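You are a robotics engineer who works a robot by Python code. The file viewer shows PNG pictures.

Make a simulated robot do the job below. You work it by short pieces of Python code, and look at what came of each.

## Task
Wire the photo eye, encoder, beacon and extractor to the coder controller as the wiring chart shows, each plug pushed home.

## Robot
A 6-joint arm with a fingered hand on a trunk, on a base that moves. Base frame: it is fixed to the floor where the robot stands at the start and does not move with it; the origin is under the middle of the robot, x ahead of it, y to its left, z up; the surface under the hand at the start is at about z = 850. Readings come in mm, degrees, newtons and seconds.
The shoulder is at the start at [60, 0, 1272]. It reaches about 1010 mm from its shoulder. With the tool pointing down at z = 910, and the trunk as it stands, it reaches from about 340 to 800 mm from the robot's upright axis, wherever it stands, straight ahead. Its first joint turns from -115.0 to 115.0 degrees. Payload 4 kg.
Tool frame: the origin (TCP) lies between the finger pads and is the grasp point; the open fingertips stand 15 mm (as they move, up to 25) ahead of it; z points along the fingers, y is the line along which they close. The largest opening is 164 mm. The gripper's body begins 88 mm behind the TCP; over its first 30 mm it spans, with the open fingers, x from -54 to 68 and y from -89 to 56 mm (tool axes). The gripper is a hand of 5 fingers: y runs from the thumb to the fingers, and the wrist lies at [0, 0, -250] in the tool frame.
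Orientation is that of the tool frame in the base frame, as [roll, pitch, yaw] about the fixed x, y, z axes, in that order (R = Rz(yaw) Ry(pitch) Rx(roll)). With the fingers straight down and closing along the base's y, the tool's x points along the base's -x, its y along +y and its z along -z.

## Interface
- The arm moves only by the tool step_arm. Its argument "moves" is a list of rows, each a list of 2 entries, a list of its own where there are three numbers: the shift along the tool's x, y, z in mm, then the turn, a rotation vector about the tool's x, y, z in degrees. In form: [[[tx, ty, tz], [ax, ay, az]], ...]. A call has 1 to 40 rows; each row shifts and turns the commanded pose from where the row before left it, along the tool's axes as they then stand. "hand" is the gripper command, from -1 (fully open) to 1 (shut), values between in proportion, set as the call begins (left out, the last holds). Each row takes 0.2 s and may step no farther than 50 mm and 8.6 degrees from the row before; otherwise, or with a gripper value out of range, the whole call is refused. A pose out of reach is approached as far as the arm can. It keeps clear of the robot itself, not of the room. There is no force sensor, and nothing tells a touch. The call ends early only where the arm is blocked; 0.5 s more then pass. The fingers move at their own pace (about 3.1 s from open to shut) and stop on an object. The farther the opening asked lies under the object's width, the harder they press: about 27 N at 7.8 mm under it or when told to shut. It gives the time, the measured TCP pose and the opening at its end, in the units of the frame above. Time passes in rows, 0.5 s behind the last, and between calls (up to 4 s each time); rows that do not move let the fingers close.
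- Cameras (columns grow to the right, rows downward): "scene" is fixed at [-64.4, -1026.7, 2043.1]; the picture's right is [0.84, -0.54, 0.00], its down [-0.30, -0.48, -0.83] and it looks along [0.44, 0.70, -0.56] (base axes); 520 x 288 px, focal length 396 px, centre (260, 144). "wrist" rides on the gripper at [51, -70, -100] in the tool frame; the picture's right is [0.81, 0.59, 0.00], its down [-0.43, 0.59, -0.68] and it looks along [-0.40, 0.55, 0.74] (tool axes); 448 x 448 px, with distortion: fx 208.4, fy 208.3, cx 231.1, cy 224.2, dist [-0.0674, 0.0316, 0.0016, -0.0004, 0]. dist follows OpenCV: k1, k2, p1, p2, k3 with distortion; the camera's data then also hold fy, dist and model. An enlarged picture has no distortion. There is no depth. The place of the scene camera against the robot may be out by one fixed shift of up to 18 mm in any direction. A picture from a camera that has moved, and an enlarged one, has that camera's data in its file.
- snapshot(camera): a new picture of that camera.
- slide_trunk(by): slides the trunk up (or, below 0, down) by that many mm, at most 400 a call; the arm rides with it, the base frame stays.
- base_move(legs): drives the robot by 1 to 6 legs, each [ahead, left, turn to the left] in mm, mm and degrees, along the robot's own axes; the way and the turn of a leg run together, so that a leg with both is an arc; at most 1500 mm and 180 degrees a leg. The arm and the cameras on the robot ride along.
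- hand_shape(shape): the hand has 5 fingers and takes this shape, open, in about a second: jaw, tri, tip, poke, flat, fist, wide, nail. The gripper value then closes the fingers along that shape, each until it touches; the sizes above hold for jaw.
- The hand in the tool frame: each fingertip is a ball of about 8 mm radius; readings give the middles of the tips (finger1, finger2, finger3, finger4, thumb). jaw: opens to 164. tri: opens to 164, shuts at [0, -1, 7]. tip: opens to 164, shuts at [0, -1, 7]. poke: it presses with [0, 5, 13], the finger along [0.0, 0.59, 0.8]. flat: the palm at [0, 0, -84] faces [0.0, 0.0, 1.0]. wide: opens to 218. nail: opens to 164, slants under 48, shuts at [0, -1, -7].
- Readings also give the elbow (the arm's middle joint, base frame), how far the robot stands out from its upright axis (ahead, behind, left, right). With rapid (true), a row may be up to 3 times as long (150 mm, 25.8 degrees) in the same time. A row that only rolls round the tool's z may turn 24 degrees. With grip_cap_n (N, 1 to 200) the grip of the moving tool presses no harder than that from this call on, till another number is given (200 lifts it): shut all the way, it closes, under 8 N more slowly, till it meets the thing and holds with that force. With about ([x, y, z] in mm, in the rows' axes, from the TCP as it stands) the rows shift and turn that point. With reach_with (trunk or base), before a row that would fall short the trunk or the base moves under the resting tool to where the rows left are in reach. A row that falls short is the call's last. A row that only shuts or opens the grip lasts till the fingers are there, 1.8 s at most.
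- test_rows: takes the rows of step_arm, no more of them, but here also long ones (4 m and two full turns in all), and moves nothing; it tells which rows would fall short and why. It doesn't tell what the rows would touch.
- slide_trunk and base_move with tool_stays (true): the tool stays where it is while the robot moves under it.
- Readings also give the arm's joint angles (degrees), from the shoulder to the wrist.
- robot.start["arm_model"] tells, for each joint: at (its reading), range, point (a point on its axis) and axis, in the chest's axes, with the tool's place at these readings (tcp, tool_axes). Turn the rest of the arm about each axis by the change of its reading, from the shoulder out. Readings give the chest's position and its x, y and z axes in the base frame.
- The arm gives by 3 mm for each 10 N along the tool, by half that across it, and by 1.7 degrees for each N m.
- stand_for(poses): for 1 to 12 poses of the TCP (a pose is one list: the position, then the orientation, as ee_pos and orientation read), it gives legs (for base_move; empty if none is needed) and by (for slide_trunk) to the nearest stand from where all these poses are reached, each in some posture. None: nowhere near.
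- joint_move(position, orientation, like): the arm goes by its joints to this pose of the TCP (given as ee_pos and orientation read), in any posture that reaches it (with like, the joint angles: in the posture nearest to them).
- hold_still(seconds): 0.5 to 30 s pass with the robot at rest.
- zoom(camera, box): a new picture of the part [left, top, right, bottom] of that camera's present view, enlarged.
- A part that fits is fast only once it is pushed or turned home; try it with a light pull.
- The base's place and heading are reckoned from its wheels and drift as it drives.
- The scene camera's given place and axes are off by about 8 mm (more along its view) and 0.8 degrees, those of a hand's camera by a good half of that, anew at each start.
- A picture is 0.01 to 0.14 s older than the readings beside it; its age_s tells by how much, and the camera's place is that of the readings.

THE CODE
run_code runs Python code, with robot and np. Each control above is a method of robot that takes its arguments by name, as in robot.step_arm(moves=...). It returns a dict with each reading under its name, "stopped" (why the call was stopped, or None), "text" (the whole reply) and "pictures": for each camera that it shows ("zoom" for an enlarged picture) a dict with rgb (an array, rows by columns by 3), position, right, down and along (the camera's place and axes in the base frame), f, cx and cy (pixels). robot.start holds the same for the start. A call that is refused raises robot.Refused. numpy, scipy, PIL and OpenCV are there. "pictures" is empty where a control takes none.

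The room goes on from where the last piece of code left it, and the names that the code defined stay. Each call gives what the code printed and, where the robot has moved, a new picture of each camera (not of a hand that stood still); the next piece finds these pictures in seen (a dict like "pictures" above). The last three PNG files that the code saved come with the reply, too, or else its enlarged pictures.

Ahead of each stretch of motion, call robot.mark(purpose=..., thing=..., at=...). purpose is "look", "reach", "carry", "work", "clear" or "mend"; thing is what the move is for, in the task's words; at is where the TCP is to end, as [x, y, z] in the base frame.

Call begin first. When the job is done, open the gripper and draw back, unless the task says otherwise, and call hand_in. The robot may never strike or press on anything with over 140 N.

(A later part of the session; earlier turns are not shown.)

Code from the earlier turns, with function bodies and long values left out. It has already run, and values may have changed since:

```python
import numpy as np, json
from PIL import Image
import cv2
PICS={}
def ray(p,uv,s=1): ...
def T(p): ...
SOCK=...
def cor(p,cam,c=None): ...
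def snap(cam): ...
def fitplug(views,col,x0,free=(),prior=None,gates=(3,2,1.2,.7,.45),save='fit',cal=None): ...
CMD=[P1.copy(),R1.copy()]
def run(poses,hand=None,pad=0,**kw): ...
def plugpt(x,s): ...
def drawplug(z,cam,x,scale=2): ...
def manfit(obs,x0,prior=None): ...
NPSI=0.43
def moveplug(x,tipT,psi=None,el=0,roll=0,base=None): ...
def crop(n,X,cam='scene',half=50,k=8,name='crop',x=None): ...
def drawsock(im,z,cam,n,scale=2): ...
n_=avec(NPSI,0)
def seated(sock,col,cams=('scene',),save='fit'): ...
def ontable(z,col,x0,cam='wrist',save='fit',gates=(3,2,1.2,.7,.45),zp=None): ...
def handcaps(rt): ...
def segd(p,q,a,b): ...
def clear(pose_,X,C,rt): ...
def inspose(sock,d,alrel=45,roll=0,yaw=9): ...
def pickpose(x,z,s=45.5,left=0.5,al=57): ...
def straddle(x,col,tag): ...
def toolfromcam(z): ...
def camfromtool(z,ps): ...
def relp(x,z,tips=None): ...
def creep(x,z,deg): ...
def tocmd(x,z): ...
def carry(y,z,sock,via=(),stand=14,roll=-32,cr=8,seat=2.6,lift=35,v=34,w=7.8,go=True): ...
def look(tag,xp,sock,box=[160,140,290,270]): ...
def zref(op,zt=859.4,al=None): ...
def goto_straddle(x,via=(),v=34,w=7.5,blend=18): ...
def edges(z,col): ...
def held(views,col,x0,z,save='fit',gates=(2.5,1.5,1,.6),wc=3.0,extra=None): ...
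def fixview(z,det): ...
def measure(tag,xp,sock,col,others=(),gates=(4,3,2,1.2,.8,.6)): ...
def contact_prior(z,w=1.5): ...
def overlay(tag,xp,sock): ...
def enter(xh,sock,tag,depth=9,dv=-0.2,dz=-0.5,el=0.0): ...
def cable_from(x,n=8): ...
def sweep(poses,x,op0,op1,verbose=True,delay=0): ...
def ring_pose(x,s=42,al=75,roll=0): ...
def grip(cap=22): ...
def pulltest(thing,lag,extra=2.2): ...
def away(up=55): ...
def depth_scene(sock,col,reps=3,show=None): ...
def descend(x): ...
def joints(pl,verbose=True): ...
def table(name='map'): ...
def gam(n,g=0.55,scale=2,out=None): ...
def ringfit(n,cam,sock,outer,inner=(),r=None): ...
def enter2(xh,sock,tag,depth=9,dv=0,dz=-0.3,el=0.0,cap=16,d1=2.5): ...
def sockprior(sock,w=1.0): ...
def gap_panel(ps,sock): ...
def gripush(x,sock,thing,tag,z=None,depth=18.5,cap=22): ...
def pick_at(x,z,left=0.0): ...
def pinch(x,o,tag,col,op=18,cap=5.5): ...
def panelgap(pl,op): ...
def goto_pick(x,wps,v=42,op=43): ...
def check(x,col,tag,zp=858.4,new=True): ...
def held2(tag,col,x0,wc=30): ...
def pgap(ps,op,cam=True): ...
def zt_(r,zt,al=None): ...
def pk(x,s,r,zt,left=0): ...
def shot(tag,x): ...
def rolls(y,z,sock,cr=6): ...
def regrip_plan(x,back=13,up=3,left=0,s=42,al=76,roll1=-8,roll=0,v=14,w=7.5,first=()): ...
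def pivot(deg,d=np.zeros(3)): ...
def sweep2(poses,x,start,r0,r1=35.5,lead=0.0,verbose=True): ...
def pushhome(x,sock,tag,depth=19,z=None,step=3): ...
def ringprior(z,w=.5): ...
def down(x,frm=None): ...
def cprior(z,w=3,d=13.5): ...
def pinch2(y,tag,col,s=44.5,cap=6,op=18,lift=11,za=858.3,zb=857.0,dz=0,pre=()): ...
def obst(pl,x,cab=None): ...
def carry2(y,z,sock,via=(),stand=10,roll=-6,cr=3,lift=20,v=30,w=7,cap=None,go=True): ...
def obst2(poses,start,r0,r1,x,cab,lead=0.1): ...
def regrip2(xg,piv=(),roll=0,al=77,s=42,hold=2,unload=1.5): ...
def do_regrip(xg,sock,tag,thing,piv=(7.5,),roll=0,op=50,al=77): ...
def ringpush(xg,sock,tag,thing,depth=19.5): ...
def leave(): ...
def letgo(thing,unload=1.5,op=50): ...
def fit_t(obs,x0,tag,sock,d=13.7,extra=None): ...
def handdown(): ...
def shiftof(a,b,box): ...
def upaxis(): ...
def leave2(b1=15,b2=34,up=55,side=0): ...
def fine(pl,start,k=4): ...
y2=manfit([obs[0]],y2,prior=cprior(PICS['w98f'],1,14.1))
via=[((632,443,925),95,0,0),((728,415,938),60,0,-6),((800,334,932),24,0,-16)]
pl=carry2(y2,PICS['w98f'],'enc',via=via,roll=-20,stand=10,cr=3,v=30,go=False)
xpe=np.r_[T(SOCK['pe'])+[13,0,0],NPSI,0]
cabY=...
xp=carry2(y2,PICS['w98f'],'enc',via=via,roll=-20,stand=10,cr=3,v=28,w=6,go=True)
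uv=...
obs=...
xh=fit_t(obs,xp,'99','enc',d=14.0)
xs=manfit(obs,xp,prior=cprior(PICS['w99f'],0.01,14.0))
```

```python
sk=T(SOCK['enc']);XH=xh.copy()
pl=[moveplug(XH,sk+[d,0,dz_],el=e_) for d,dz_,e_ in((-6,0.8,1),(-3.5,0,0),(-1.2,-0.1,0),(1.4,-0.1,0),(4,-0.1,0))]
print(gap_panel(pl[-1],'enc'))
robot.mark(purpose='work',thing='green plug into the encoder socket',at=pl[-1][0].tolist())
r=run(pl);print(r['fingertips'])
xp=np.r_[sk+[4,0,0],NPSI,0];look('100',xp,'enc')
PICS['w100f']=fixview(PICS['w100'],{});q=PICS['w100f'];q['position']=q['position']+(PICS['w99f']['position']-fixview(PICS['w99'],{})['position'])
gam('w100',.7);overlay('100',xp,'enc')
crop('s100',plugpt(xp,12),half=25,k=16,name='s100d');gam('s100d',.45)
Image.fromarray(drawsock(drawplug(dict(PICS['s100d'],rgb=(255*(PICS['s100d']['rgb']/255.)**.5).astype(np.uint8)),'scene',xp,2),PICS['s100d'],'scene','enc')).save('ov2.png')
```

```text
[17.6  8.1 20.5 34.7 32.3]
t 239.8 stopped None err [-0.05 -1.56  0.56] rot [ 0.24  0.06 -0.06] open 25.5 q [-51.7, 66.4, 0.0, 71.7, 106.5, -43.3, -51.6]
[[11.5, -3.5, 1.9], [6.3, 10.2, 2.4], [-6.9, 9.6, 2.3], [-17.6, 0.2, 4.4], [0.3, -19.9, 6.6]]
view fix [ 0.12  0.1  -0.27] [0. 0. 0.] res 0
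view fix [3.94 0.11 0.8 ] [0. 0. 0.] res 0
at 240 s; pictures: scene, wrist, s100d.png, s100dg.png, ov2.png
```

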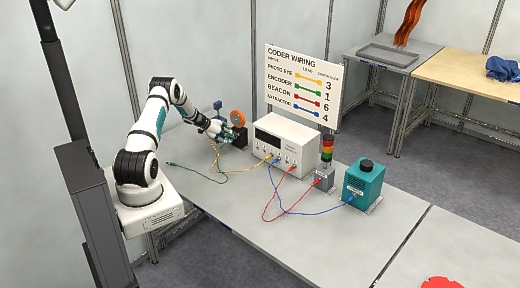

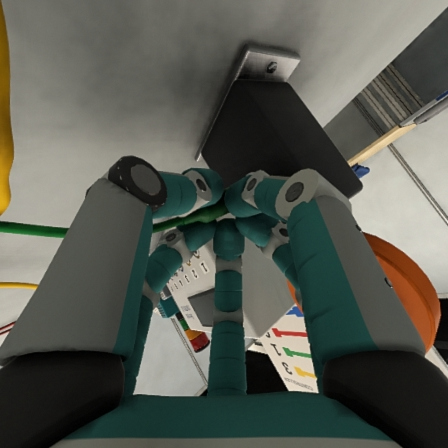

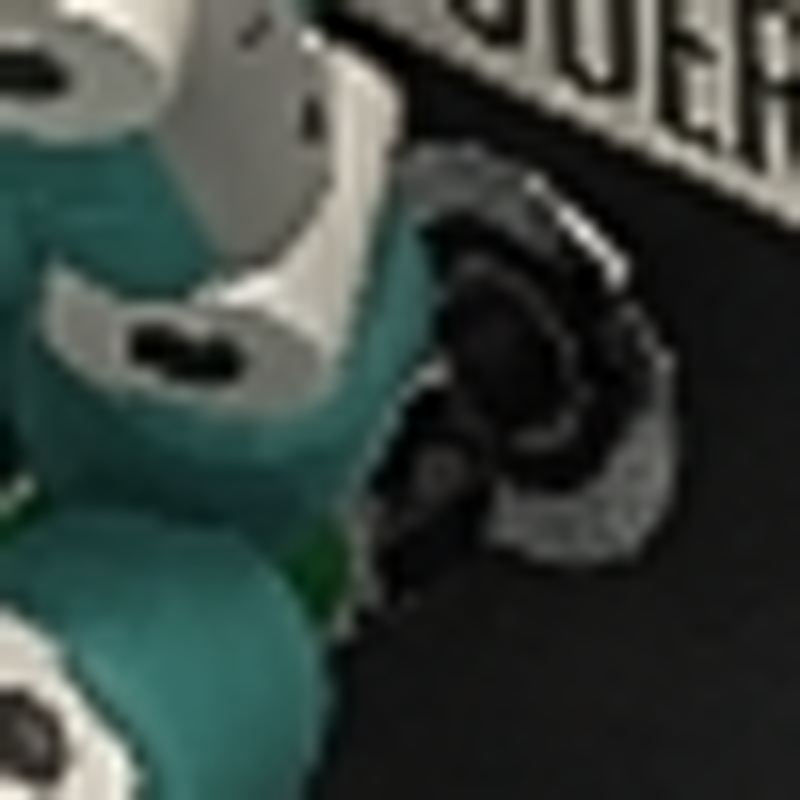

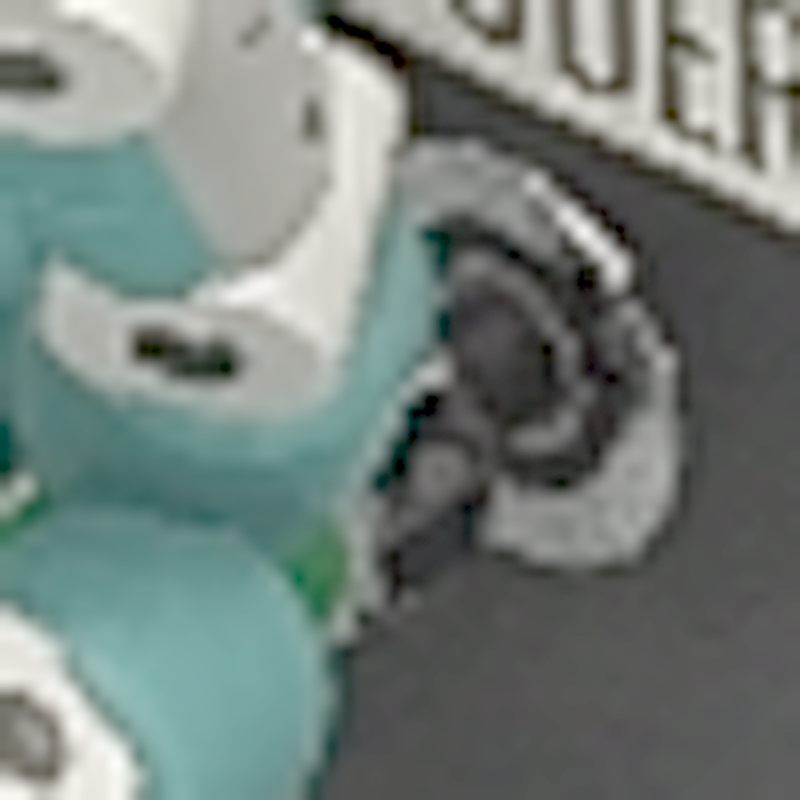

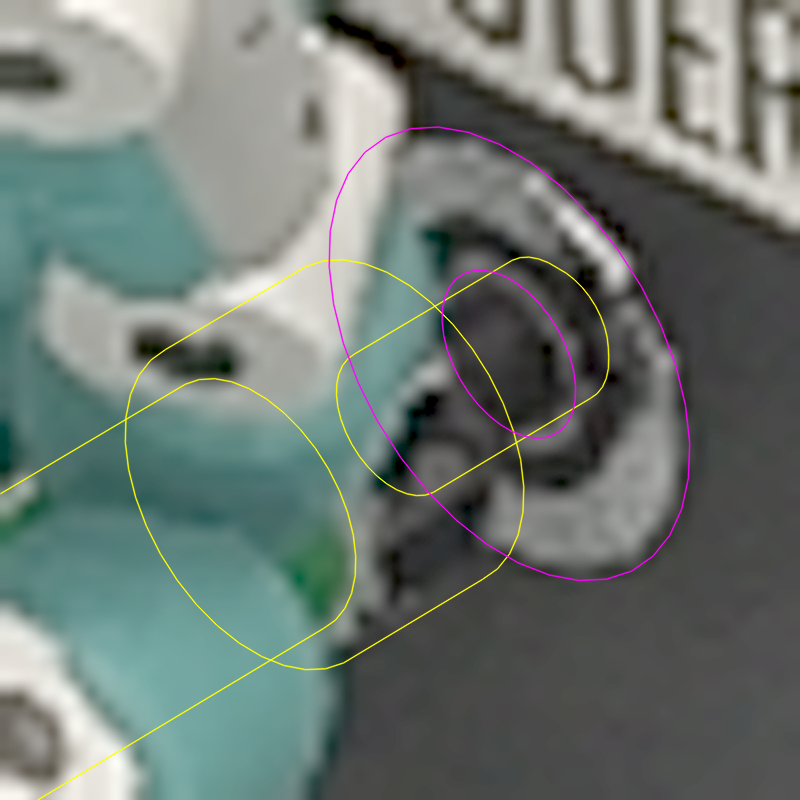

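```python
PICS['w100f']=fixview(PICS['w100'],{});gam('w100',.7);overlay('100',xp,'enc')
```

```text
view fix [ 0.12  0.1  -0.27] [0. 0. 0.] res 0
at 240 s; pictures: w100g.png, ov.png
```

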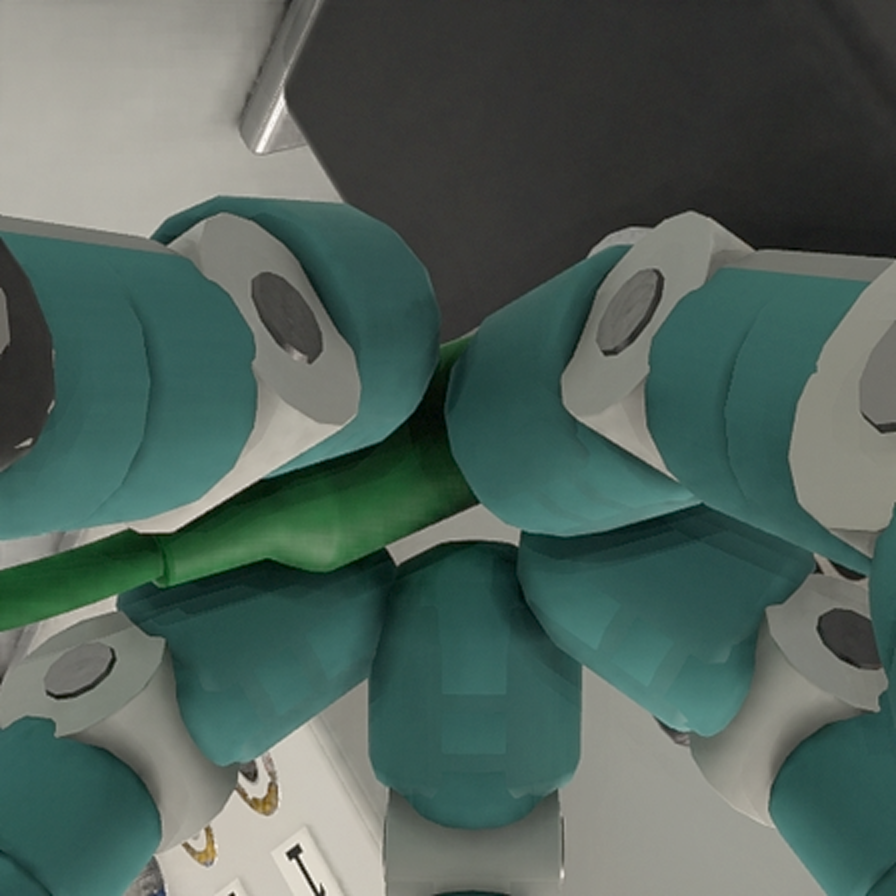

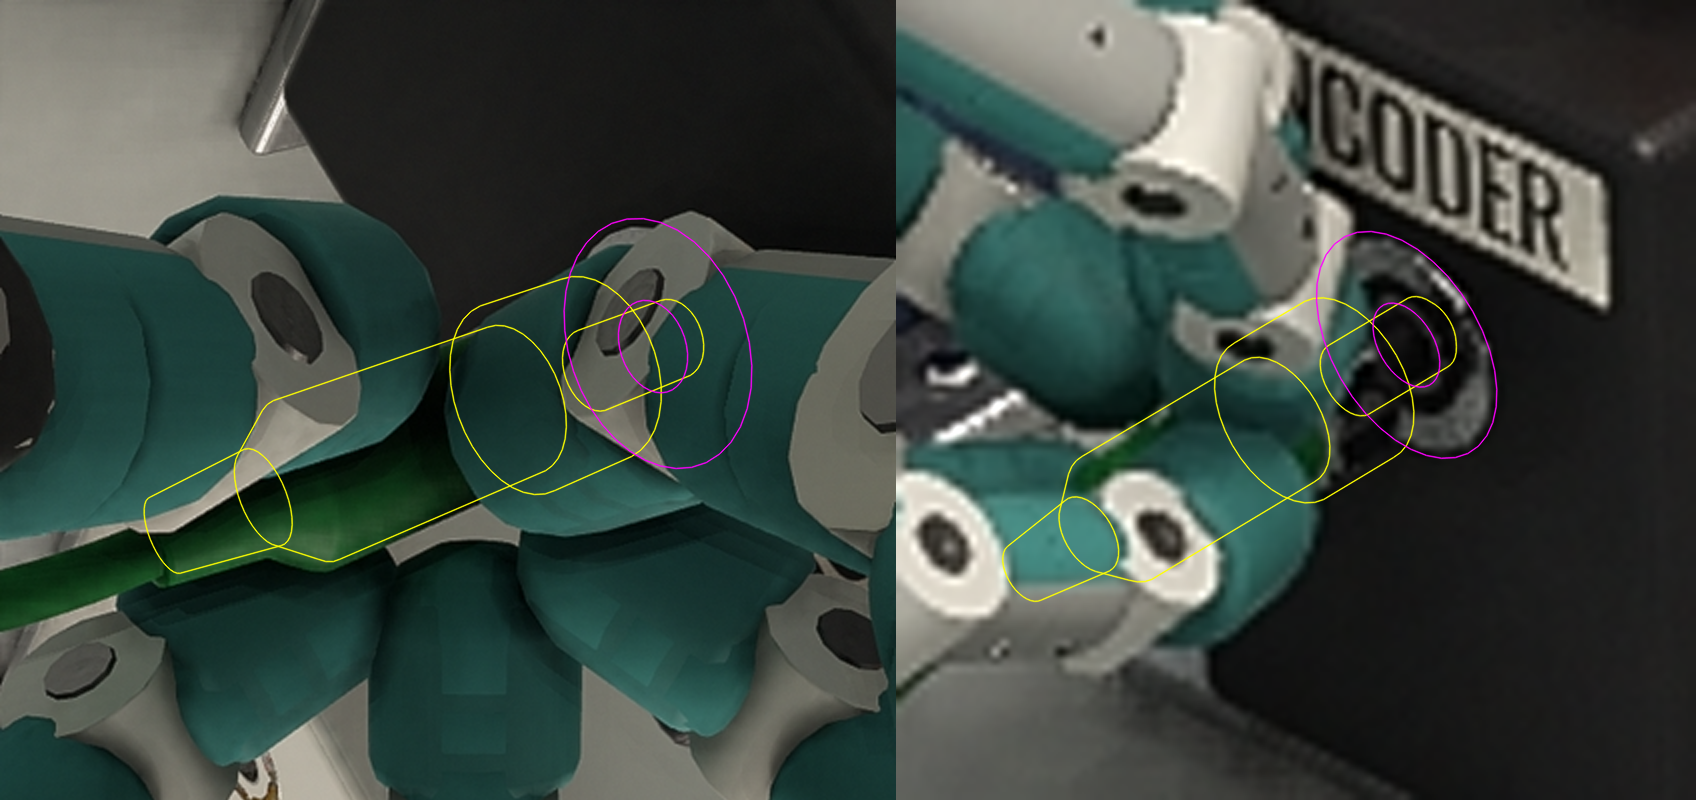

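```python
hd=handdown();pl=[pivot(a,f*n_+dz*hd) for a,f,dz in((5,1.6,.7),(10,3.8,1.4),(15,6.2,1.8))]
print([gap_panel(p,'enc').min() for p in pl]);print(obst(pl,xpe,cabY))
assert min(gap_panel(p,'enc').min() for p in pl)>3
r=run(pl,grip_cap_n=15);print(r['fingertips'])
xp=np.r_[sk+[6.5,0,0],NPSI,0];look('101',xp,'enc');PICS['w101f']=fixview(PICS['w101'],{});gam('w101',.7);overlay('101',xp,'enc')
```

```text
[np.float64(9.8), np.float64(11.1), np.float64(11.4)]
[[59. 63. 67.]
 [36. 34. 30.]]
t 240.9 stopped None err [-3.17 -0.89  0.1 ] rot [-0.05  0.26  0.  ] open 22.9 q [-52.0, 66.1, 0.0, 81.2, 75.4, -44.2, -24.1]
[[7.1, -5.4, 0.4], [4.2, 6.9, 1.0], [-6.1, 6.5, 2.2], [-16.7, 2.1, 3.9], [0.1, -18.1, 5.1]]
view fix [0.83 0.04 0.14] [0. 0. 0.] res 0
at 241 s; pictures: scene, wrist, s101c.png, w101g.png, ov.png
```

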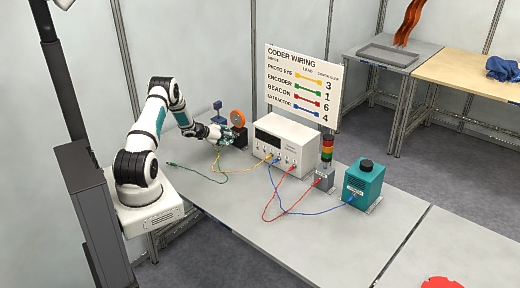

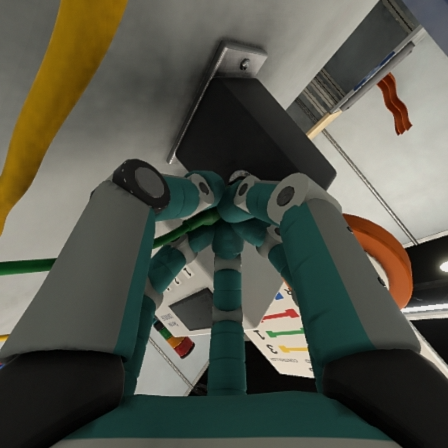

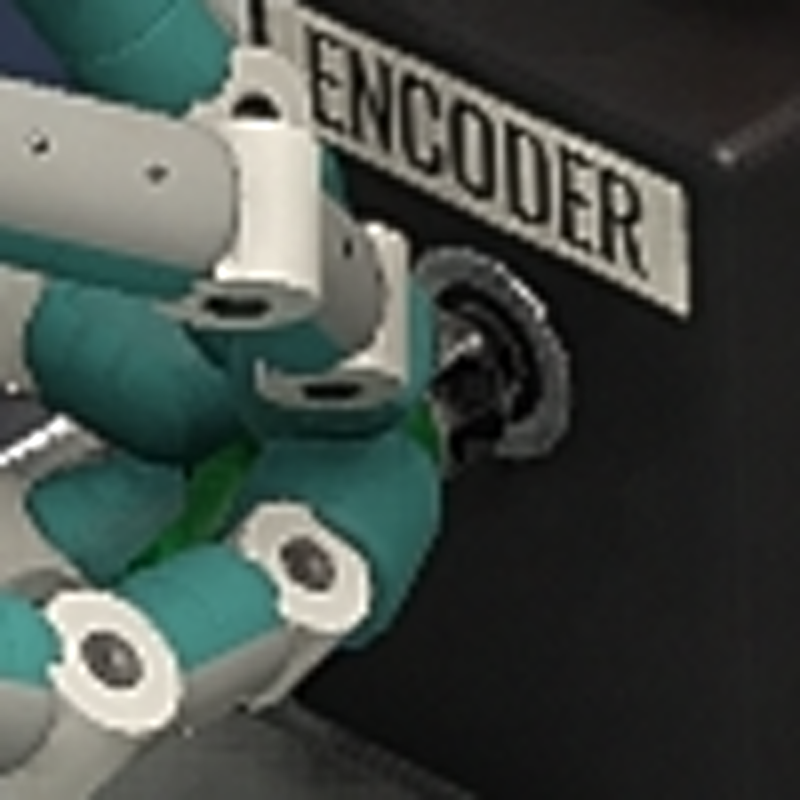

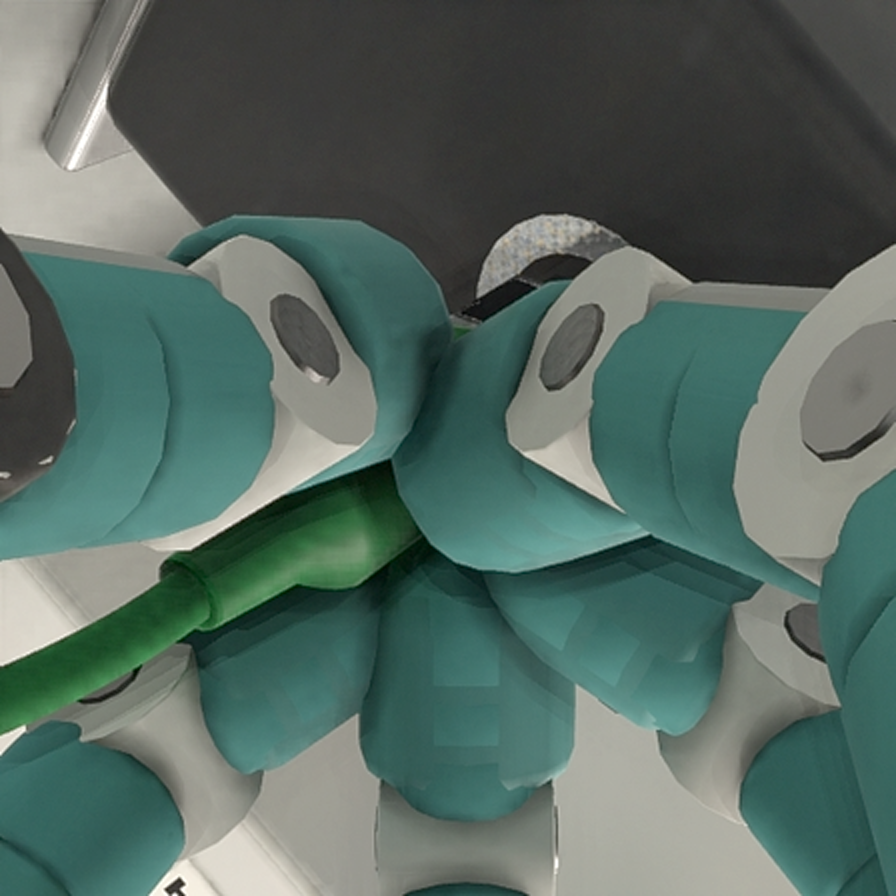

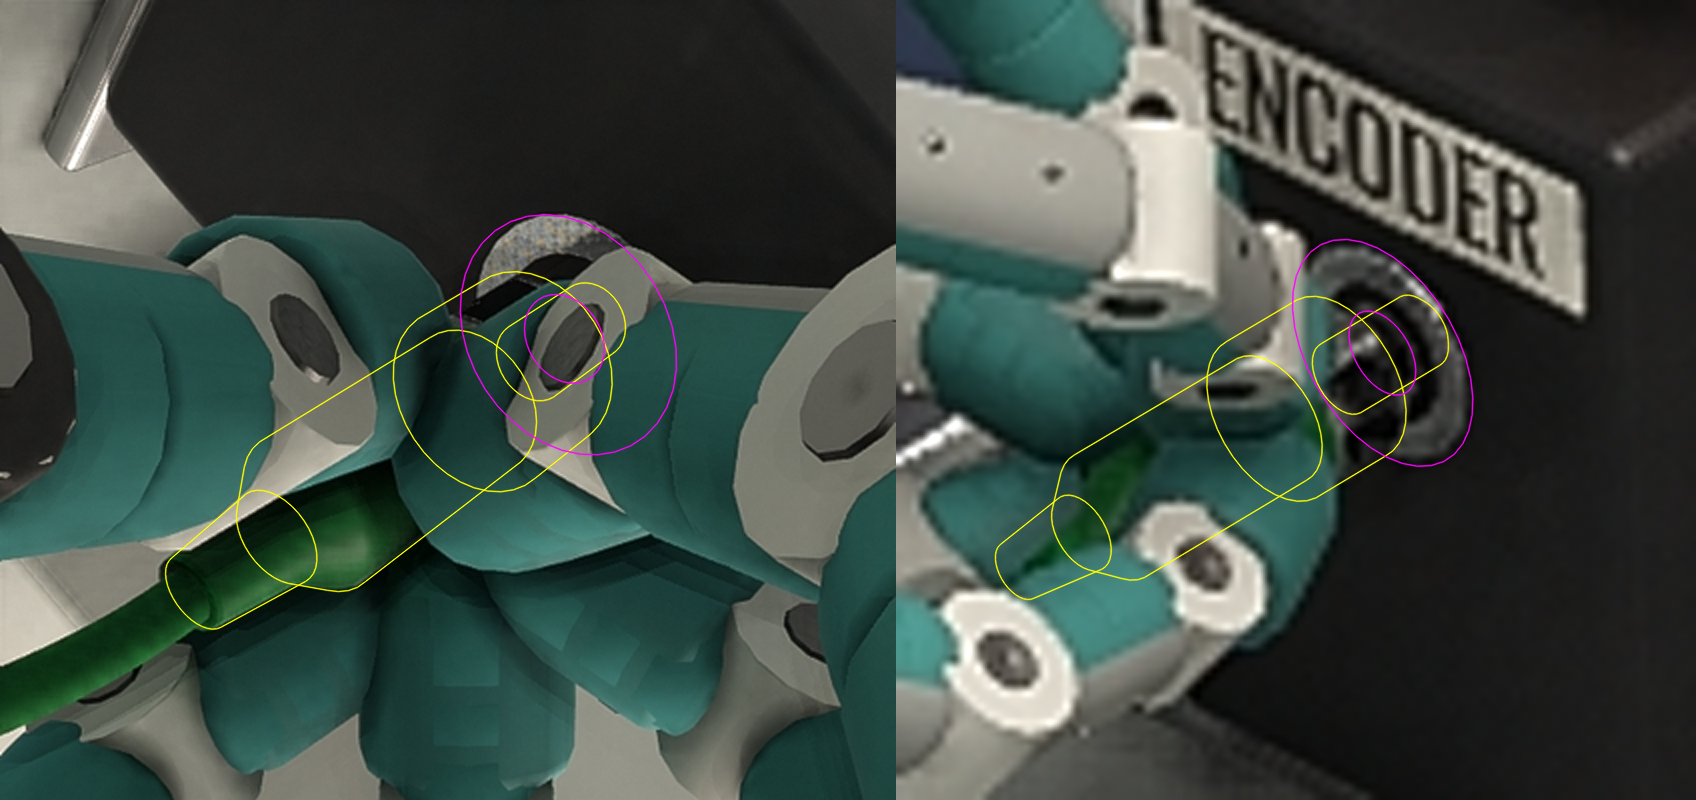

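```python
W=snap('wrist');Wc=cor(W,'wrist');print('cam',T(Wc['position']))
def rayd(z,p):
    o=ray(z,np.array(p,float));return o
for p,q_ in(((57,2),(128,2)),((35,75),(85,85)),((5,160),(40,170))):
    a=rayd(Wc,p);b=rayd(Wc,q_);ang=np.arccos(np.clip(a[1]@b[1]/np.linalg.norm(a[1])/np.linalg.norm(b[1]),-1,1));d=2.3/np.sin(ang/2);m=a[1]/np.linalg.norm(a[1])+b[1]/np.linalg.norm(b[1]);m/=np.linalg.norm(m);print(round(d,1),T(a[0]+d*m))
xg=np.r_[sk+[6.5,0,0.2],0,3]
for roll in(0,8,16):
    p1,p2=regrip2(xg,piv=(),roll=roll,hold=0)
    print(roll,len(p2));sweep2(p2,xg,p1[-1],[33]*5,r1=33);o=joints(p2,False);print(o[-1].round(0))
    print(np.array([T(P+R@np.array([51,-70,-100.])) for P,R in p2]).round(0).T)
```

```text
cam [733.06 358.86 933.84]
24.1 [745.34 349.96 915.12]
36.4 [746.68 337.9  907.31]
55.7 [742.65 315.45 900.21]
0 6
[[ 4  5  5  6  7  9 10 12 13 14 14 15]
 [11 12 12 13 14 16 17 19 19 19 19 19]
 [ 4  5  7  8 10 13 15 17 19 20 21 22]
 [35 35 34 32 31 28 26 23 22 20 19 18]]
[-49.  72.  89.  37. -61.  24.   0.]
[[726. 722. 717. 713. 710. 708.]
 [363. 360. 356. 351. 348. 347.]
 [932. 930. 926. 921. 918. 916.]]
8 7
[[ 4  5  5  5  6  7  8 10 11 12 13 14 14 15]
 [11 11 12 12 13 14 15 17 17 16 16 15 15 15]
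 [ 4  5  6  7  9 11 13 14 16 18 19 20 21 22]
 [36 35 34 34 33 32 31 29 28 23 20 17 15 14]]
[-48.  72.  90.  34. -61.  34.   0.]
[[726. 724. 720. 716. 712. 709. 708.]
 [363. 361. 358. 354. 350. 348. 346.]
 [933. 933. 932. 931. 930. 928. 928.]]
16 8
[[ 4  4  5  5  6  6  7  8  9 10 11 12 13 14 14 15]
 [11 11 11 12 12 13 14 15 15 14 13 12 11 11 10 10]
 [ 4  5  6  7  8 10 11 13 14 16 17 19 20 21 21 22]
 [36 35 35 35 34 33 33 33 31 26 22 18 15 12 11 10]]
[-47.  72.  90.  31. -62.  43.   0.]
[[726. 724. 721. 718. 715. 712. 709. 708.]
 [364. 362. 359. 356. 352. 348. 346. 344.]
 [934. 935. 937. 938. 939. 939. 939. 939.]]
at 241 s; pictures: none, as the robot has not moved
```

```python
p1,p2=regrip2(xg,piv=(6,),roll=3,hold=0);sweep2(p2,xg,p1[-1],[33]*5,r1=33)
do_regrip(xg,'enc','102','green plug in the encoder',piv=(6,),roll=3)
```

```text
[[ 5  5  5  6  7  9 10 11 13 14 14 15]
 [12 13 13 14 15 16 17 19 18 18 18 17]
 [ 8  9 10 11 13 15 16 18 19 21 21 22]
 [33 32 31 30 28 26 25 23 22 20 18 17]]
t 241.6 stopped None err [ 0.3  -1.06  0.9 ] rot [-0.03  0.2   0.02] open 22.4 q [-51.8, 66.6, 0.0, 84.4, 64.0, -47.7, -13.9]
t 243.2 stopped None err [0.54 0.12 0.7 ] rot [-0.04  0.01  0.08] open 49.1 q [-51.8, 66.6, 0.0, 84.3, 63.8, -47.8, -13.9]
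[[31.1, -9.1, 7.0], [19.0, 26.0, 6.7], [-19.1, 25.7, 7.2], [-31.6, -10.3, 6.9], [0.1, -33.0, 6.9]]
t 244.9 stopped None err [1.   0.42 0.94] rot [-0.21  0.1  -0.01] open 49.1 q [-48.8, 71.4, 0.0, 89.5, 36.1, -61.2, 27.6]
[[31.1, -9.1, 7.0], [19.0, 26.0, 6.7], [-19.1, 25.7, 7.2], [-31.6, -10.3, 6.9], [0.1, -33.0, 6.9]]
at 245 s; pictures: scene, wrist, s102.png, s102c.png, ov.png
```

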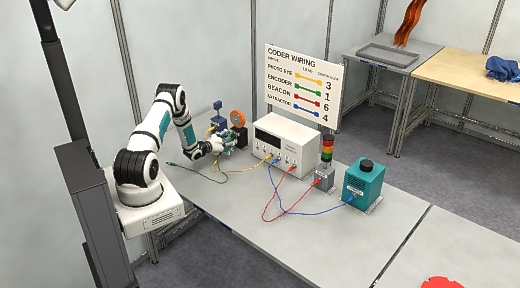

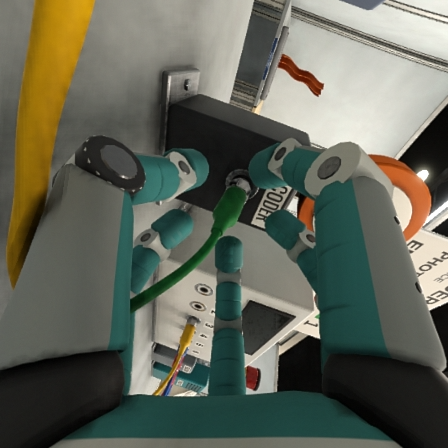

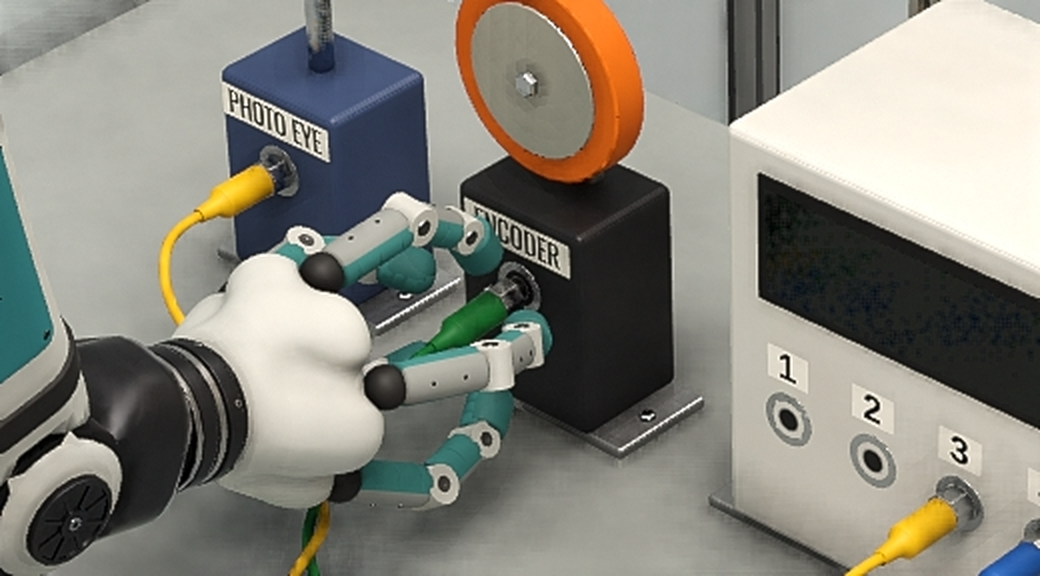

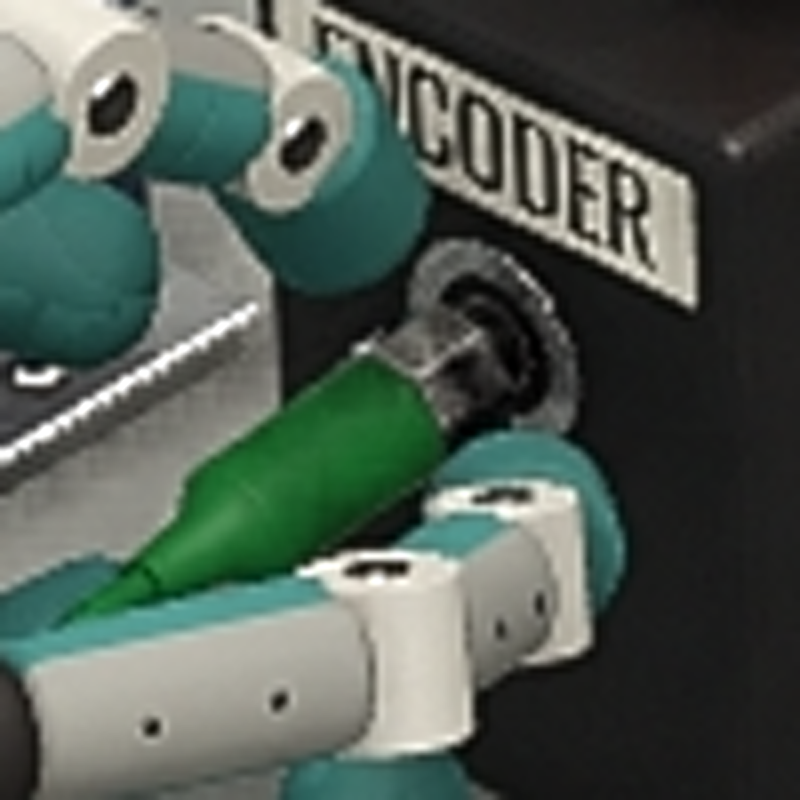

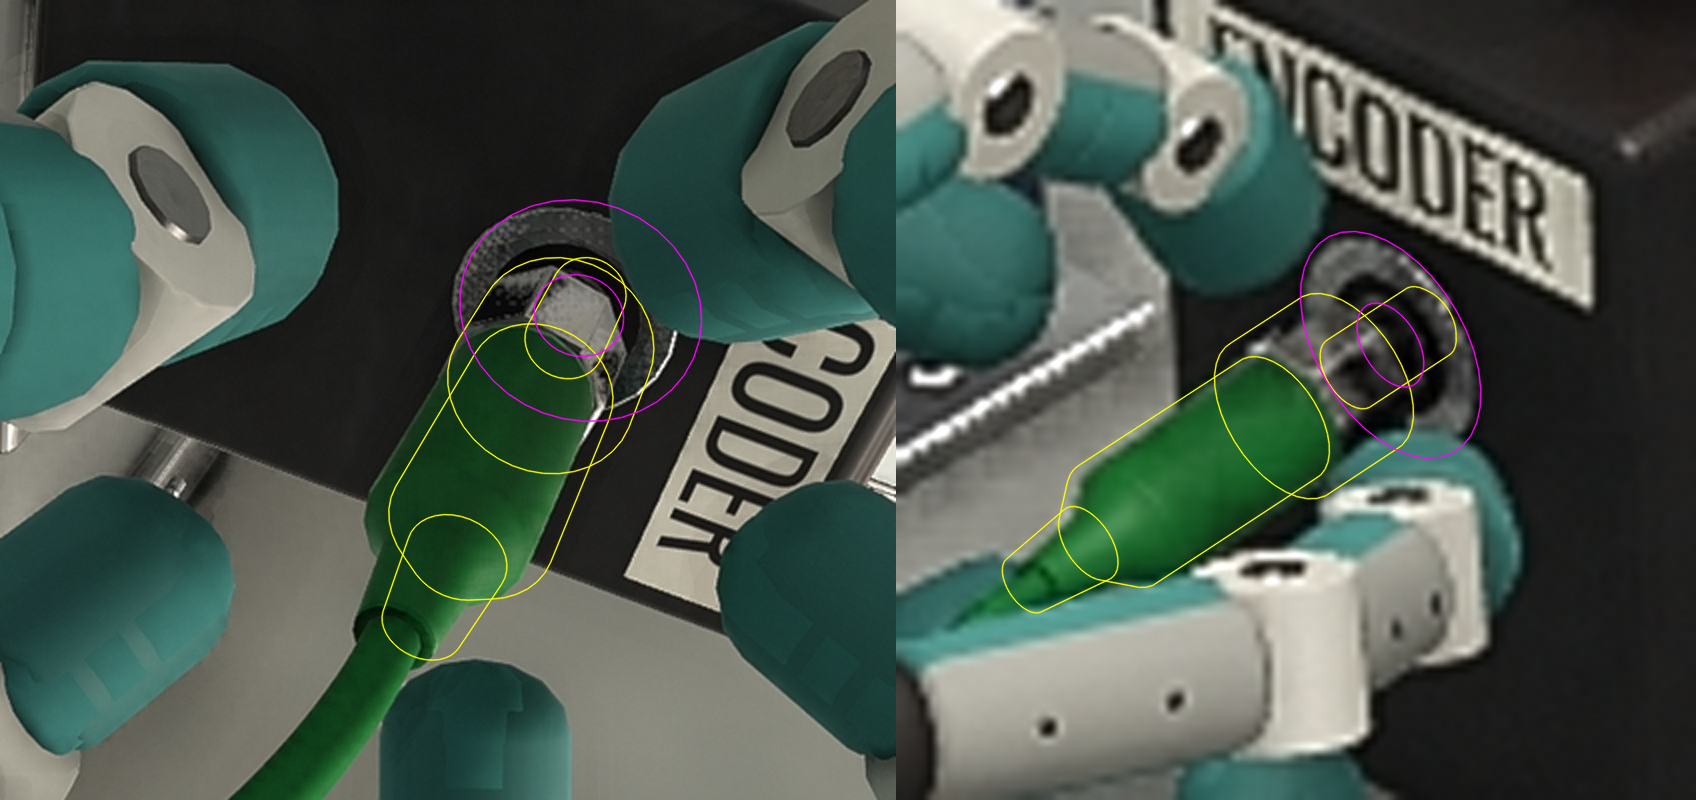

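```python
uv=ringfit('w102','wrist','enc',[(454,300),(462,258),(490,225),(525,210),(560,207),(600,214),(672,350),(655,380),(625,400)],r=(12.5,8.45))
PICS['w102f']=fixview(PICS['w102'],{'enc':(PICS['w102'],uv)})
P,R=toolfromcam(PICS['w102f']);print('actual-cmd',T(P-CMD[0]))
xq,_=fitplug([(PICS['w102f'],'wrist'),(PICS['s102'],'scene')],'g',xg,gates=(3,2,1,.6),save=None);print((xq-np.r_[sk,0,0]).round(2));o=relp(xq,PICS['w102f']);print(o.mean(0))
overlay('102',xq,'enc')
depth_scene('pe','y')
```

```text
w102 ring off [-0.39 -1.66] r [12.56  8.5 ] rms 0.12
view fix [0.17 0.19 1.25] [-0.03 -0.11  0.03] res 0.4225532980193934
actual-cmd [-0.44 -0.43 -0.01]
plug [860.03 266.01 920.26   3.68   3.31] {} n [(553, 57), (104, 32)] med 0.95
[6.18 1.59 0.07 3.68 3.31]
f1(37.0,30.4,12.1) f2(33.5,-1.2,31.3) f3(41.5,-30.4,8.2) f4(51.1,-17.2,-26.2) th(48.3,21.7,-24.3)
[42.26  0.66  0.21]
pe depth,yaw,pitch [14.97 -3.51  3.45] sd [0.04 0.19 0.16]
at 245 s; pictures: ov.png, crop.png
```

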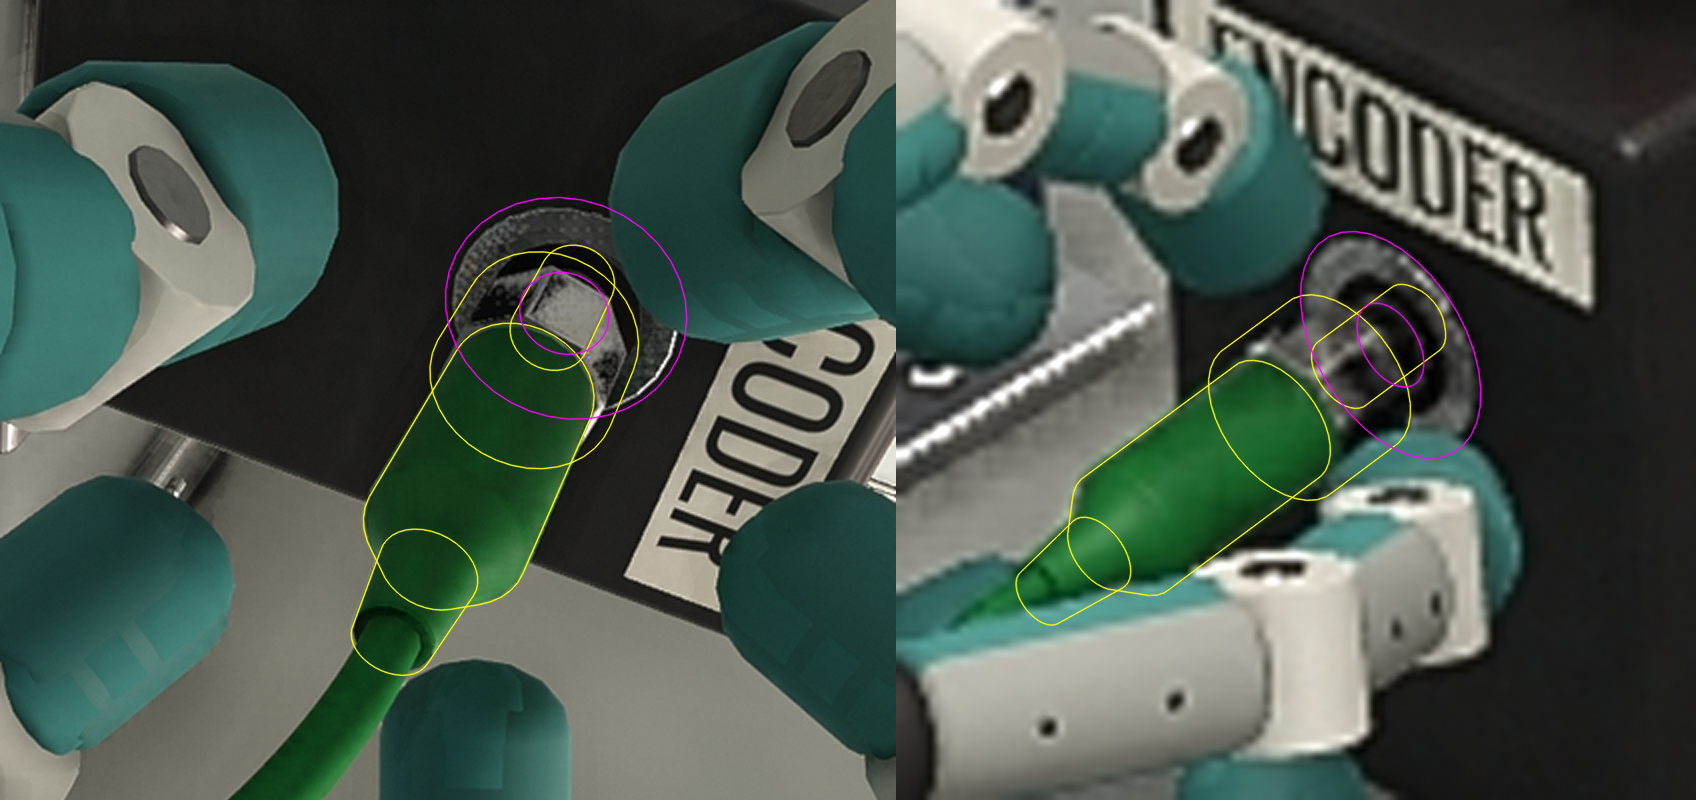

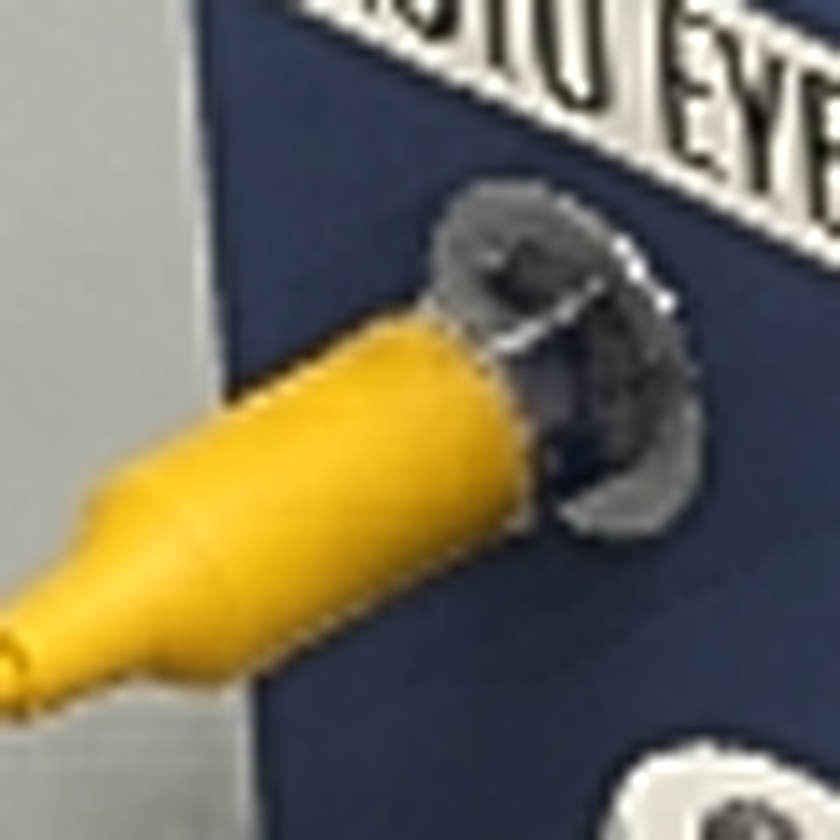

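```python
P0,_=toolfromcam(PICS['w102']);b0=T(P0-CMD[0]);print('bias',b0)
xg=np.r_[sk+[6.3,0,0.2],1,3]
r=ringpush(xg,'enc','103','green plug in the encoder',depth=22)
P,R=toolfromcam(PICS['w103']);print('moved',T(P-P0),'lag',T(P-CMD[0])-b0)
```

```text
bias [-0.64 -0.67 -1.53]
246.8 13.6 [[13.5, -4.7, 7.1], [6.5, 10.0, 5.7], [-8.1, 10.0, 7.2], [-13.8, -3.4, 6.7], [0.5, -14.6, 6.5]]
finger gap at the end [ 9.6  7.7 10.  14.2 14.1]
t 248.3 stopped None err [-6.27  0.38  0.8 ] rot [-0.09  0.12 -0.08] open 14.3 q [-48.3, 70.1, 0.0, 88.6, 37.8, -56.2, 25.7]
[[11.5, -4.5, 5.8], [5.8, 8.8, 5.1], [-6.5, 9.9, 5.3], [-14.3, -4.2, 6.1], [0.5, -14.6, 6.5]]
moved [8.49 0.88 2.79] lag [-7.25  0.39  0.45]
at 248 s; pictures: scene, wrist, s103.png, s103c.png, ov.png
```

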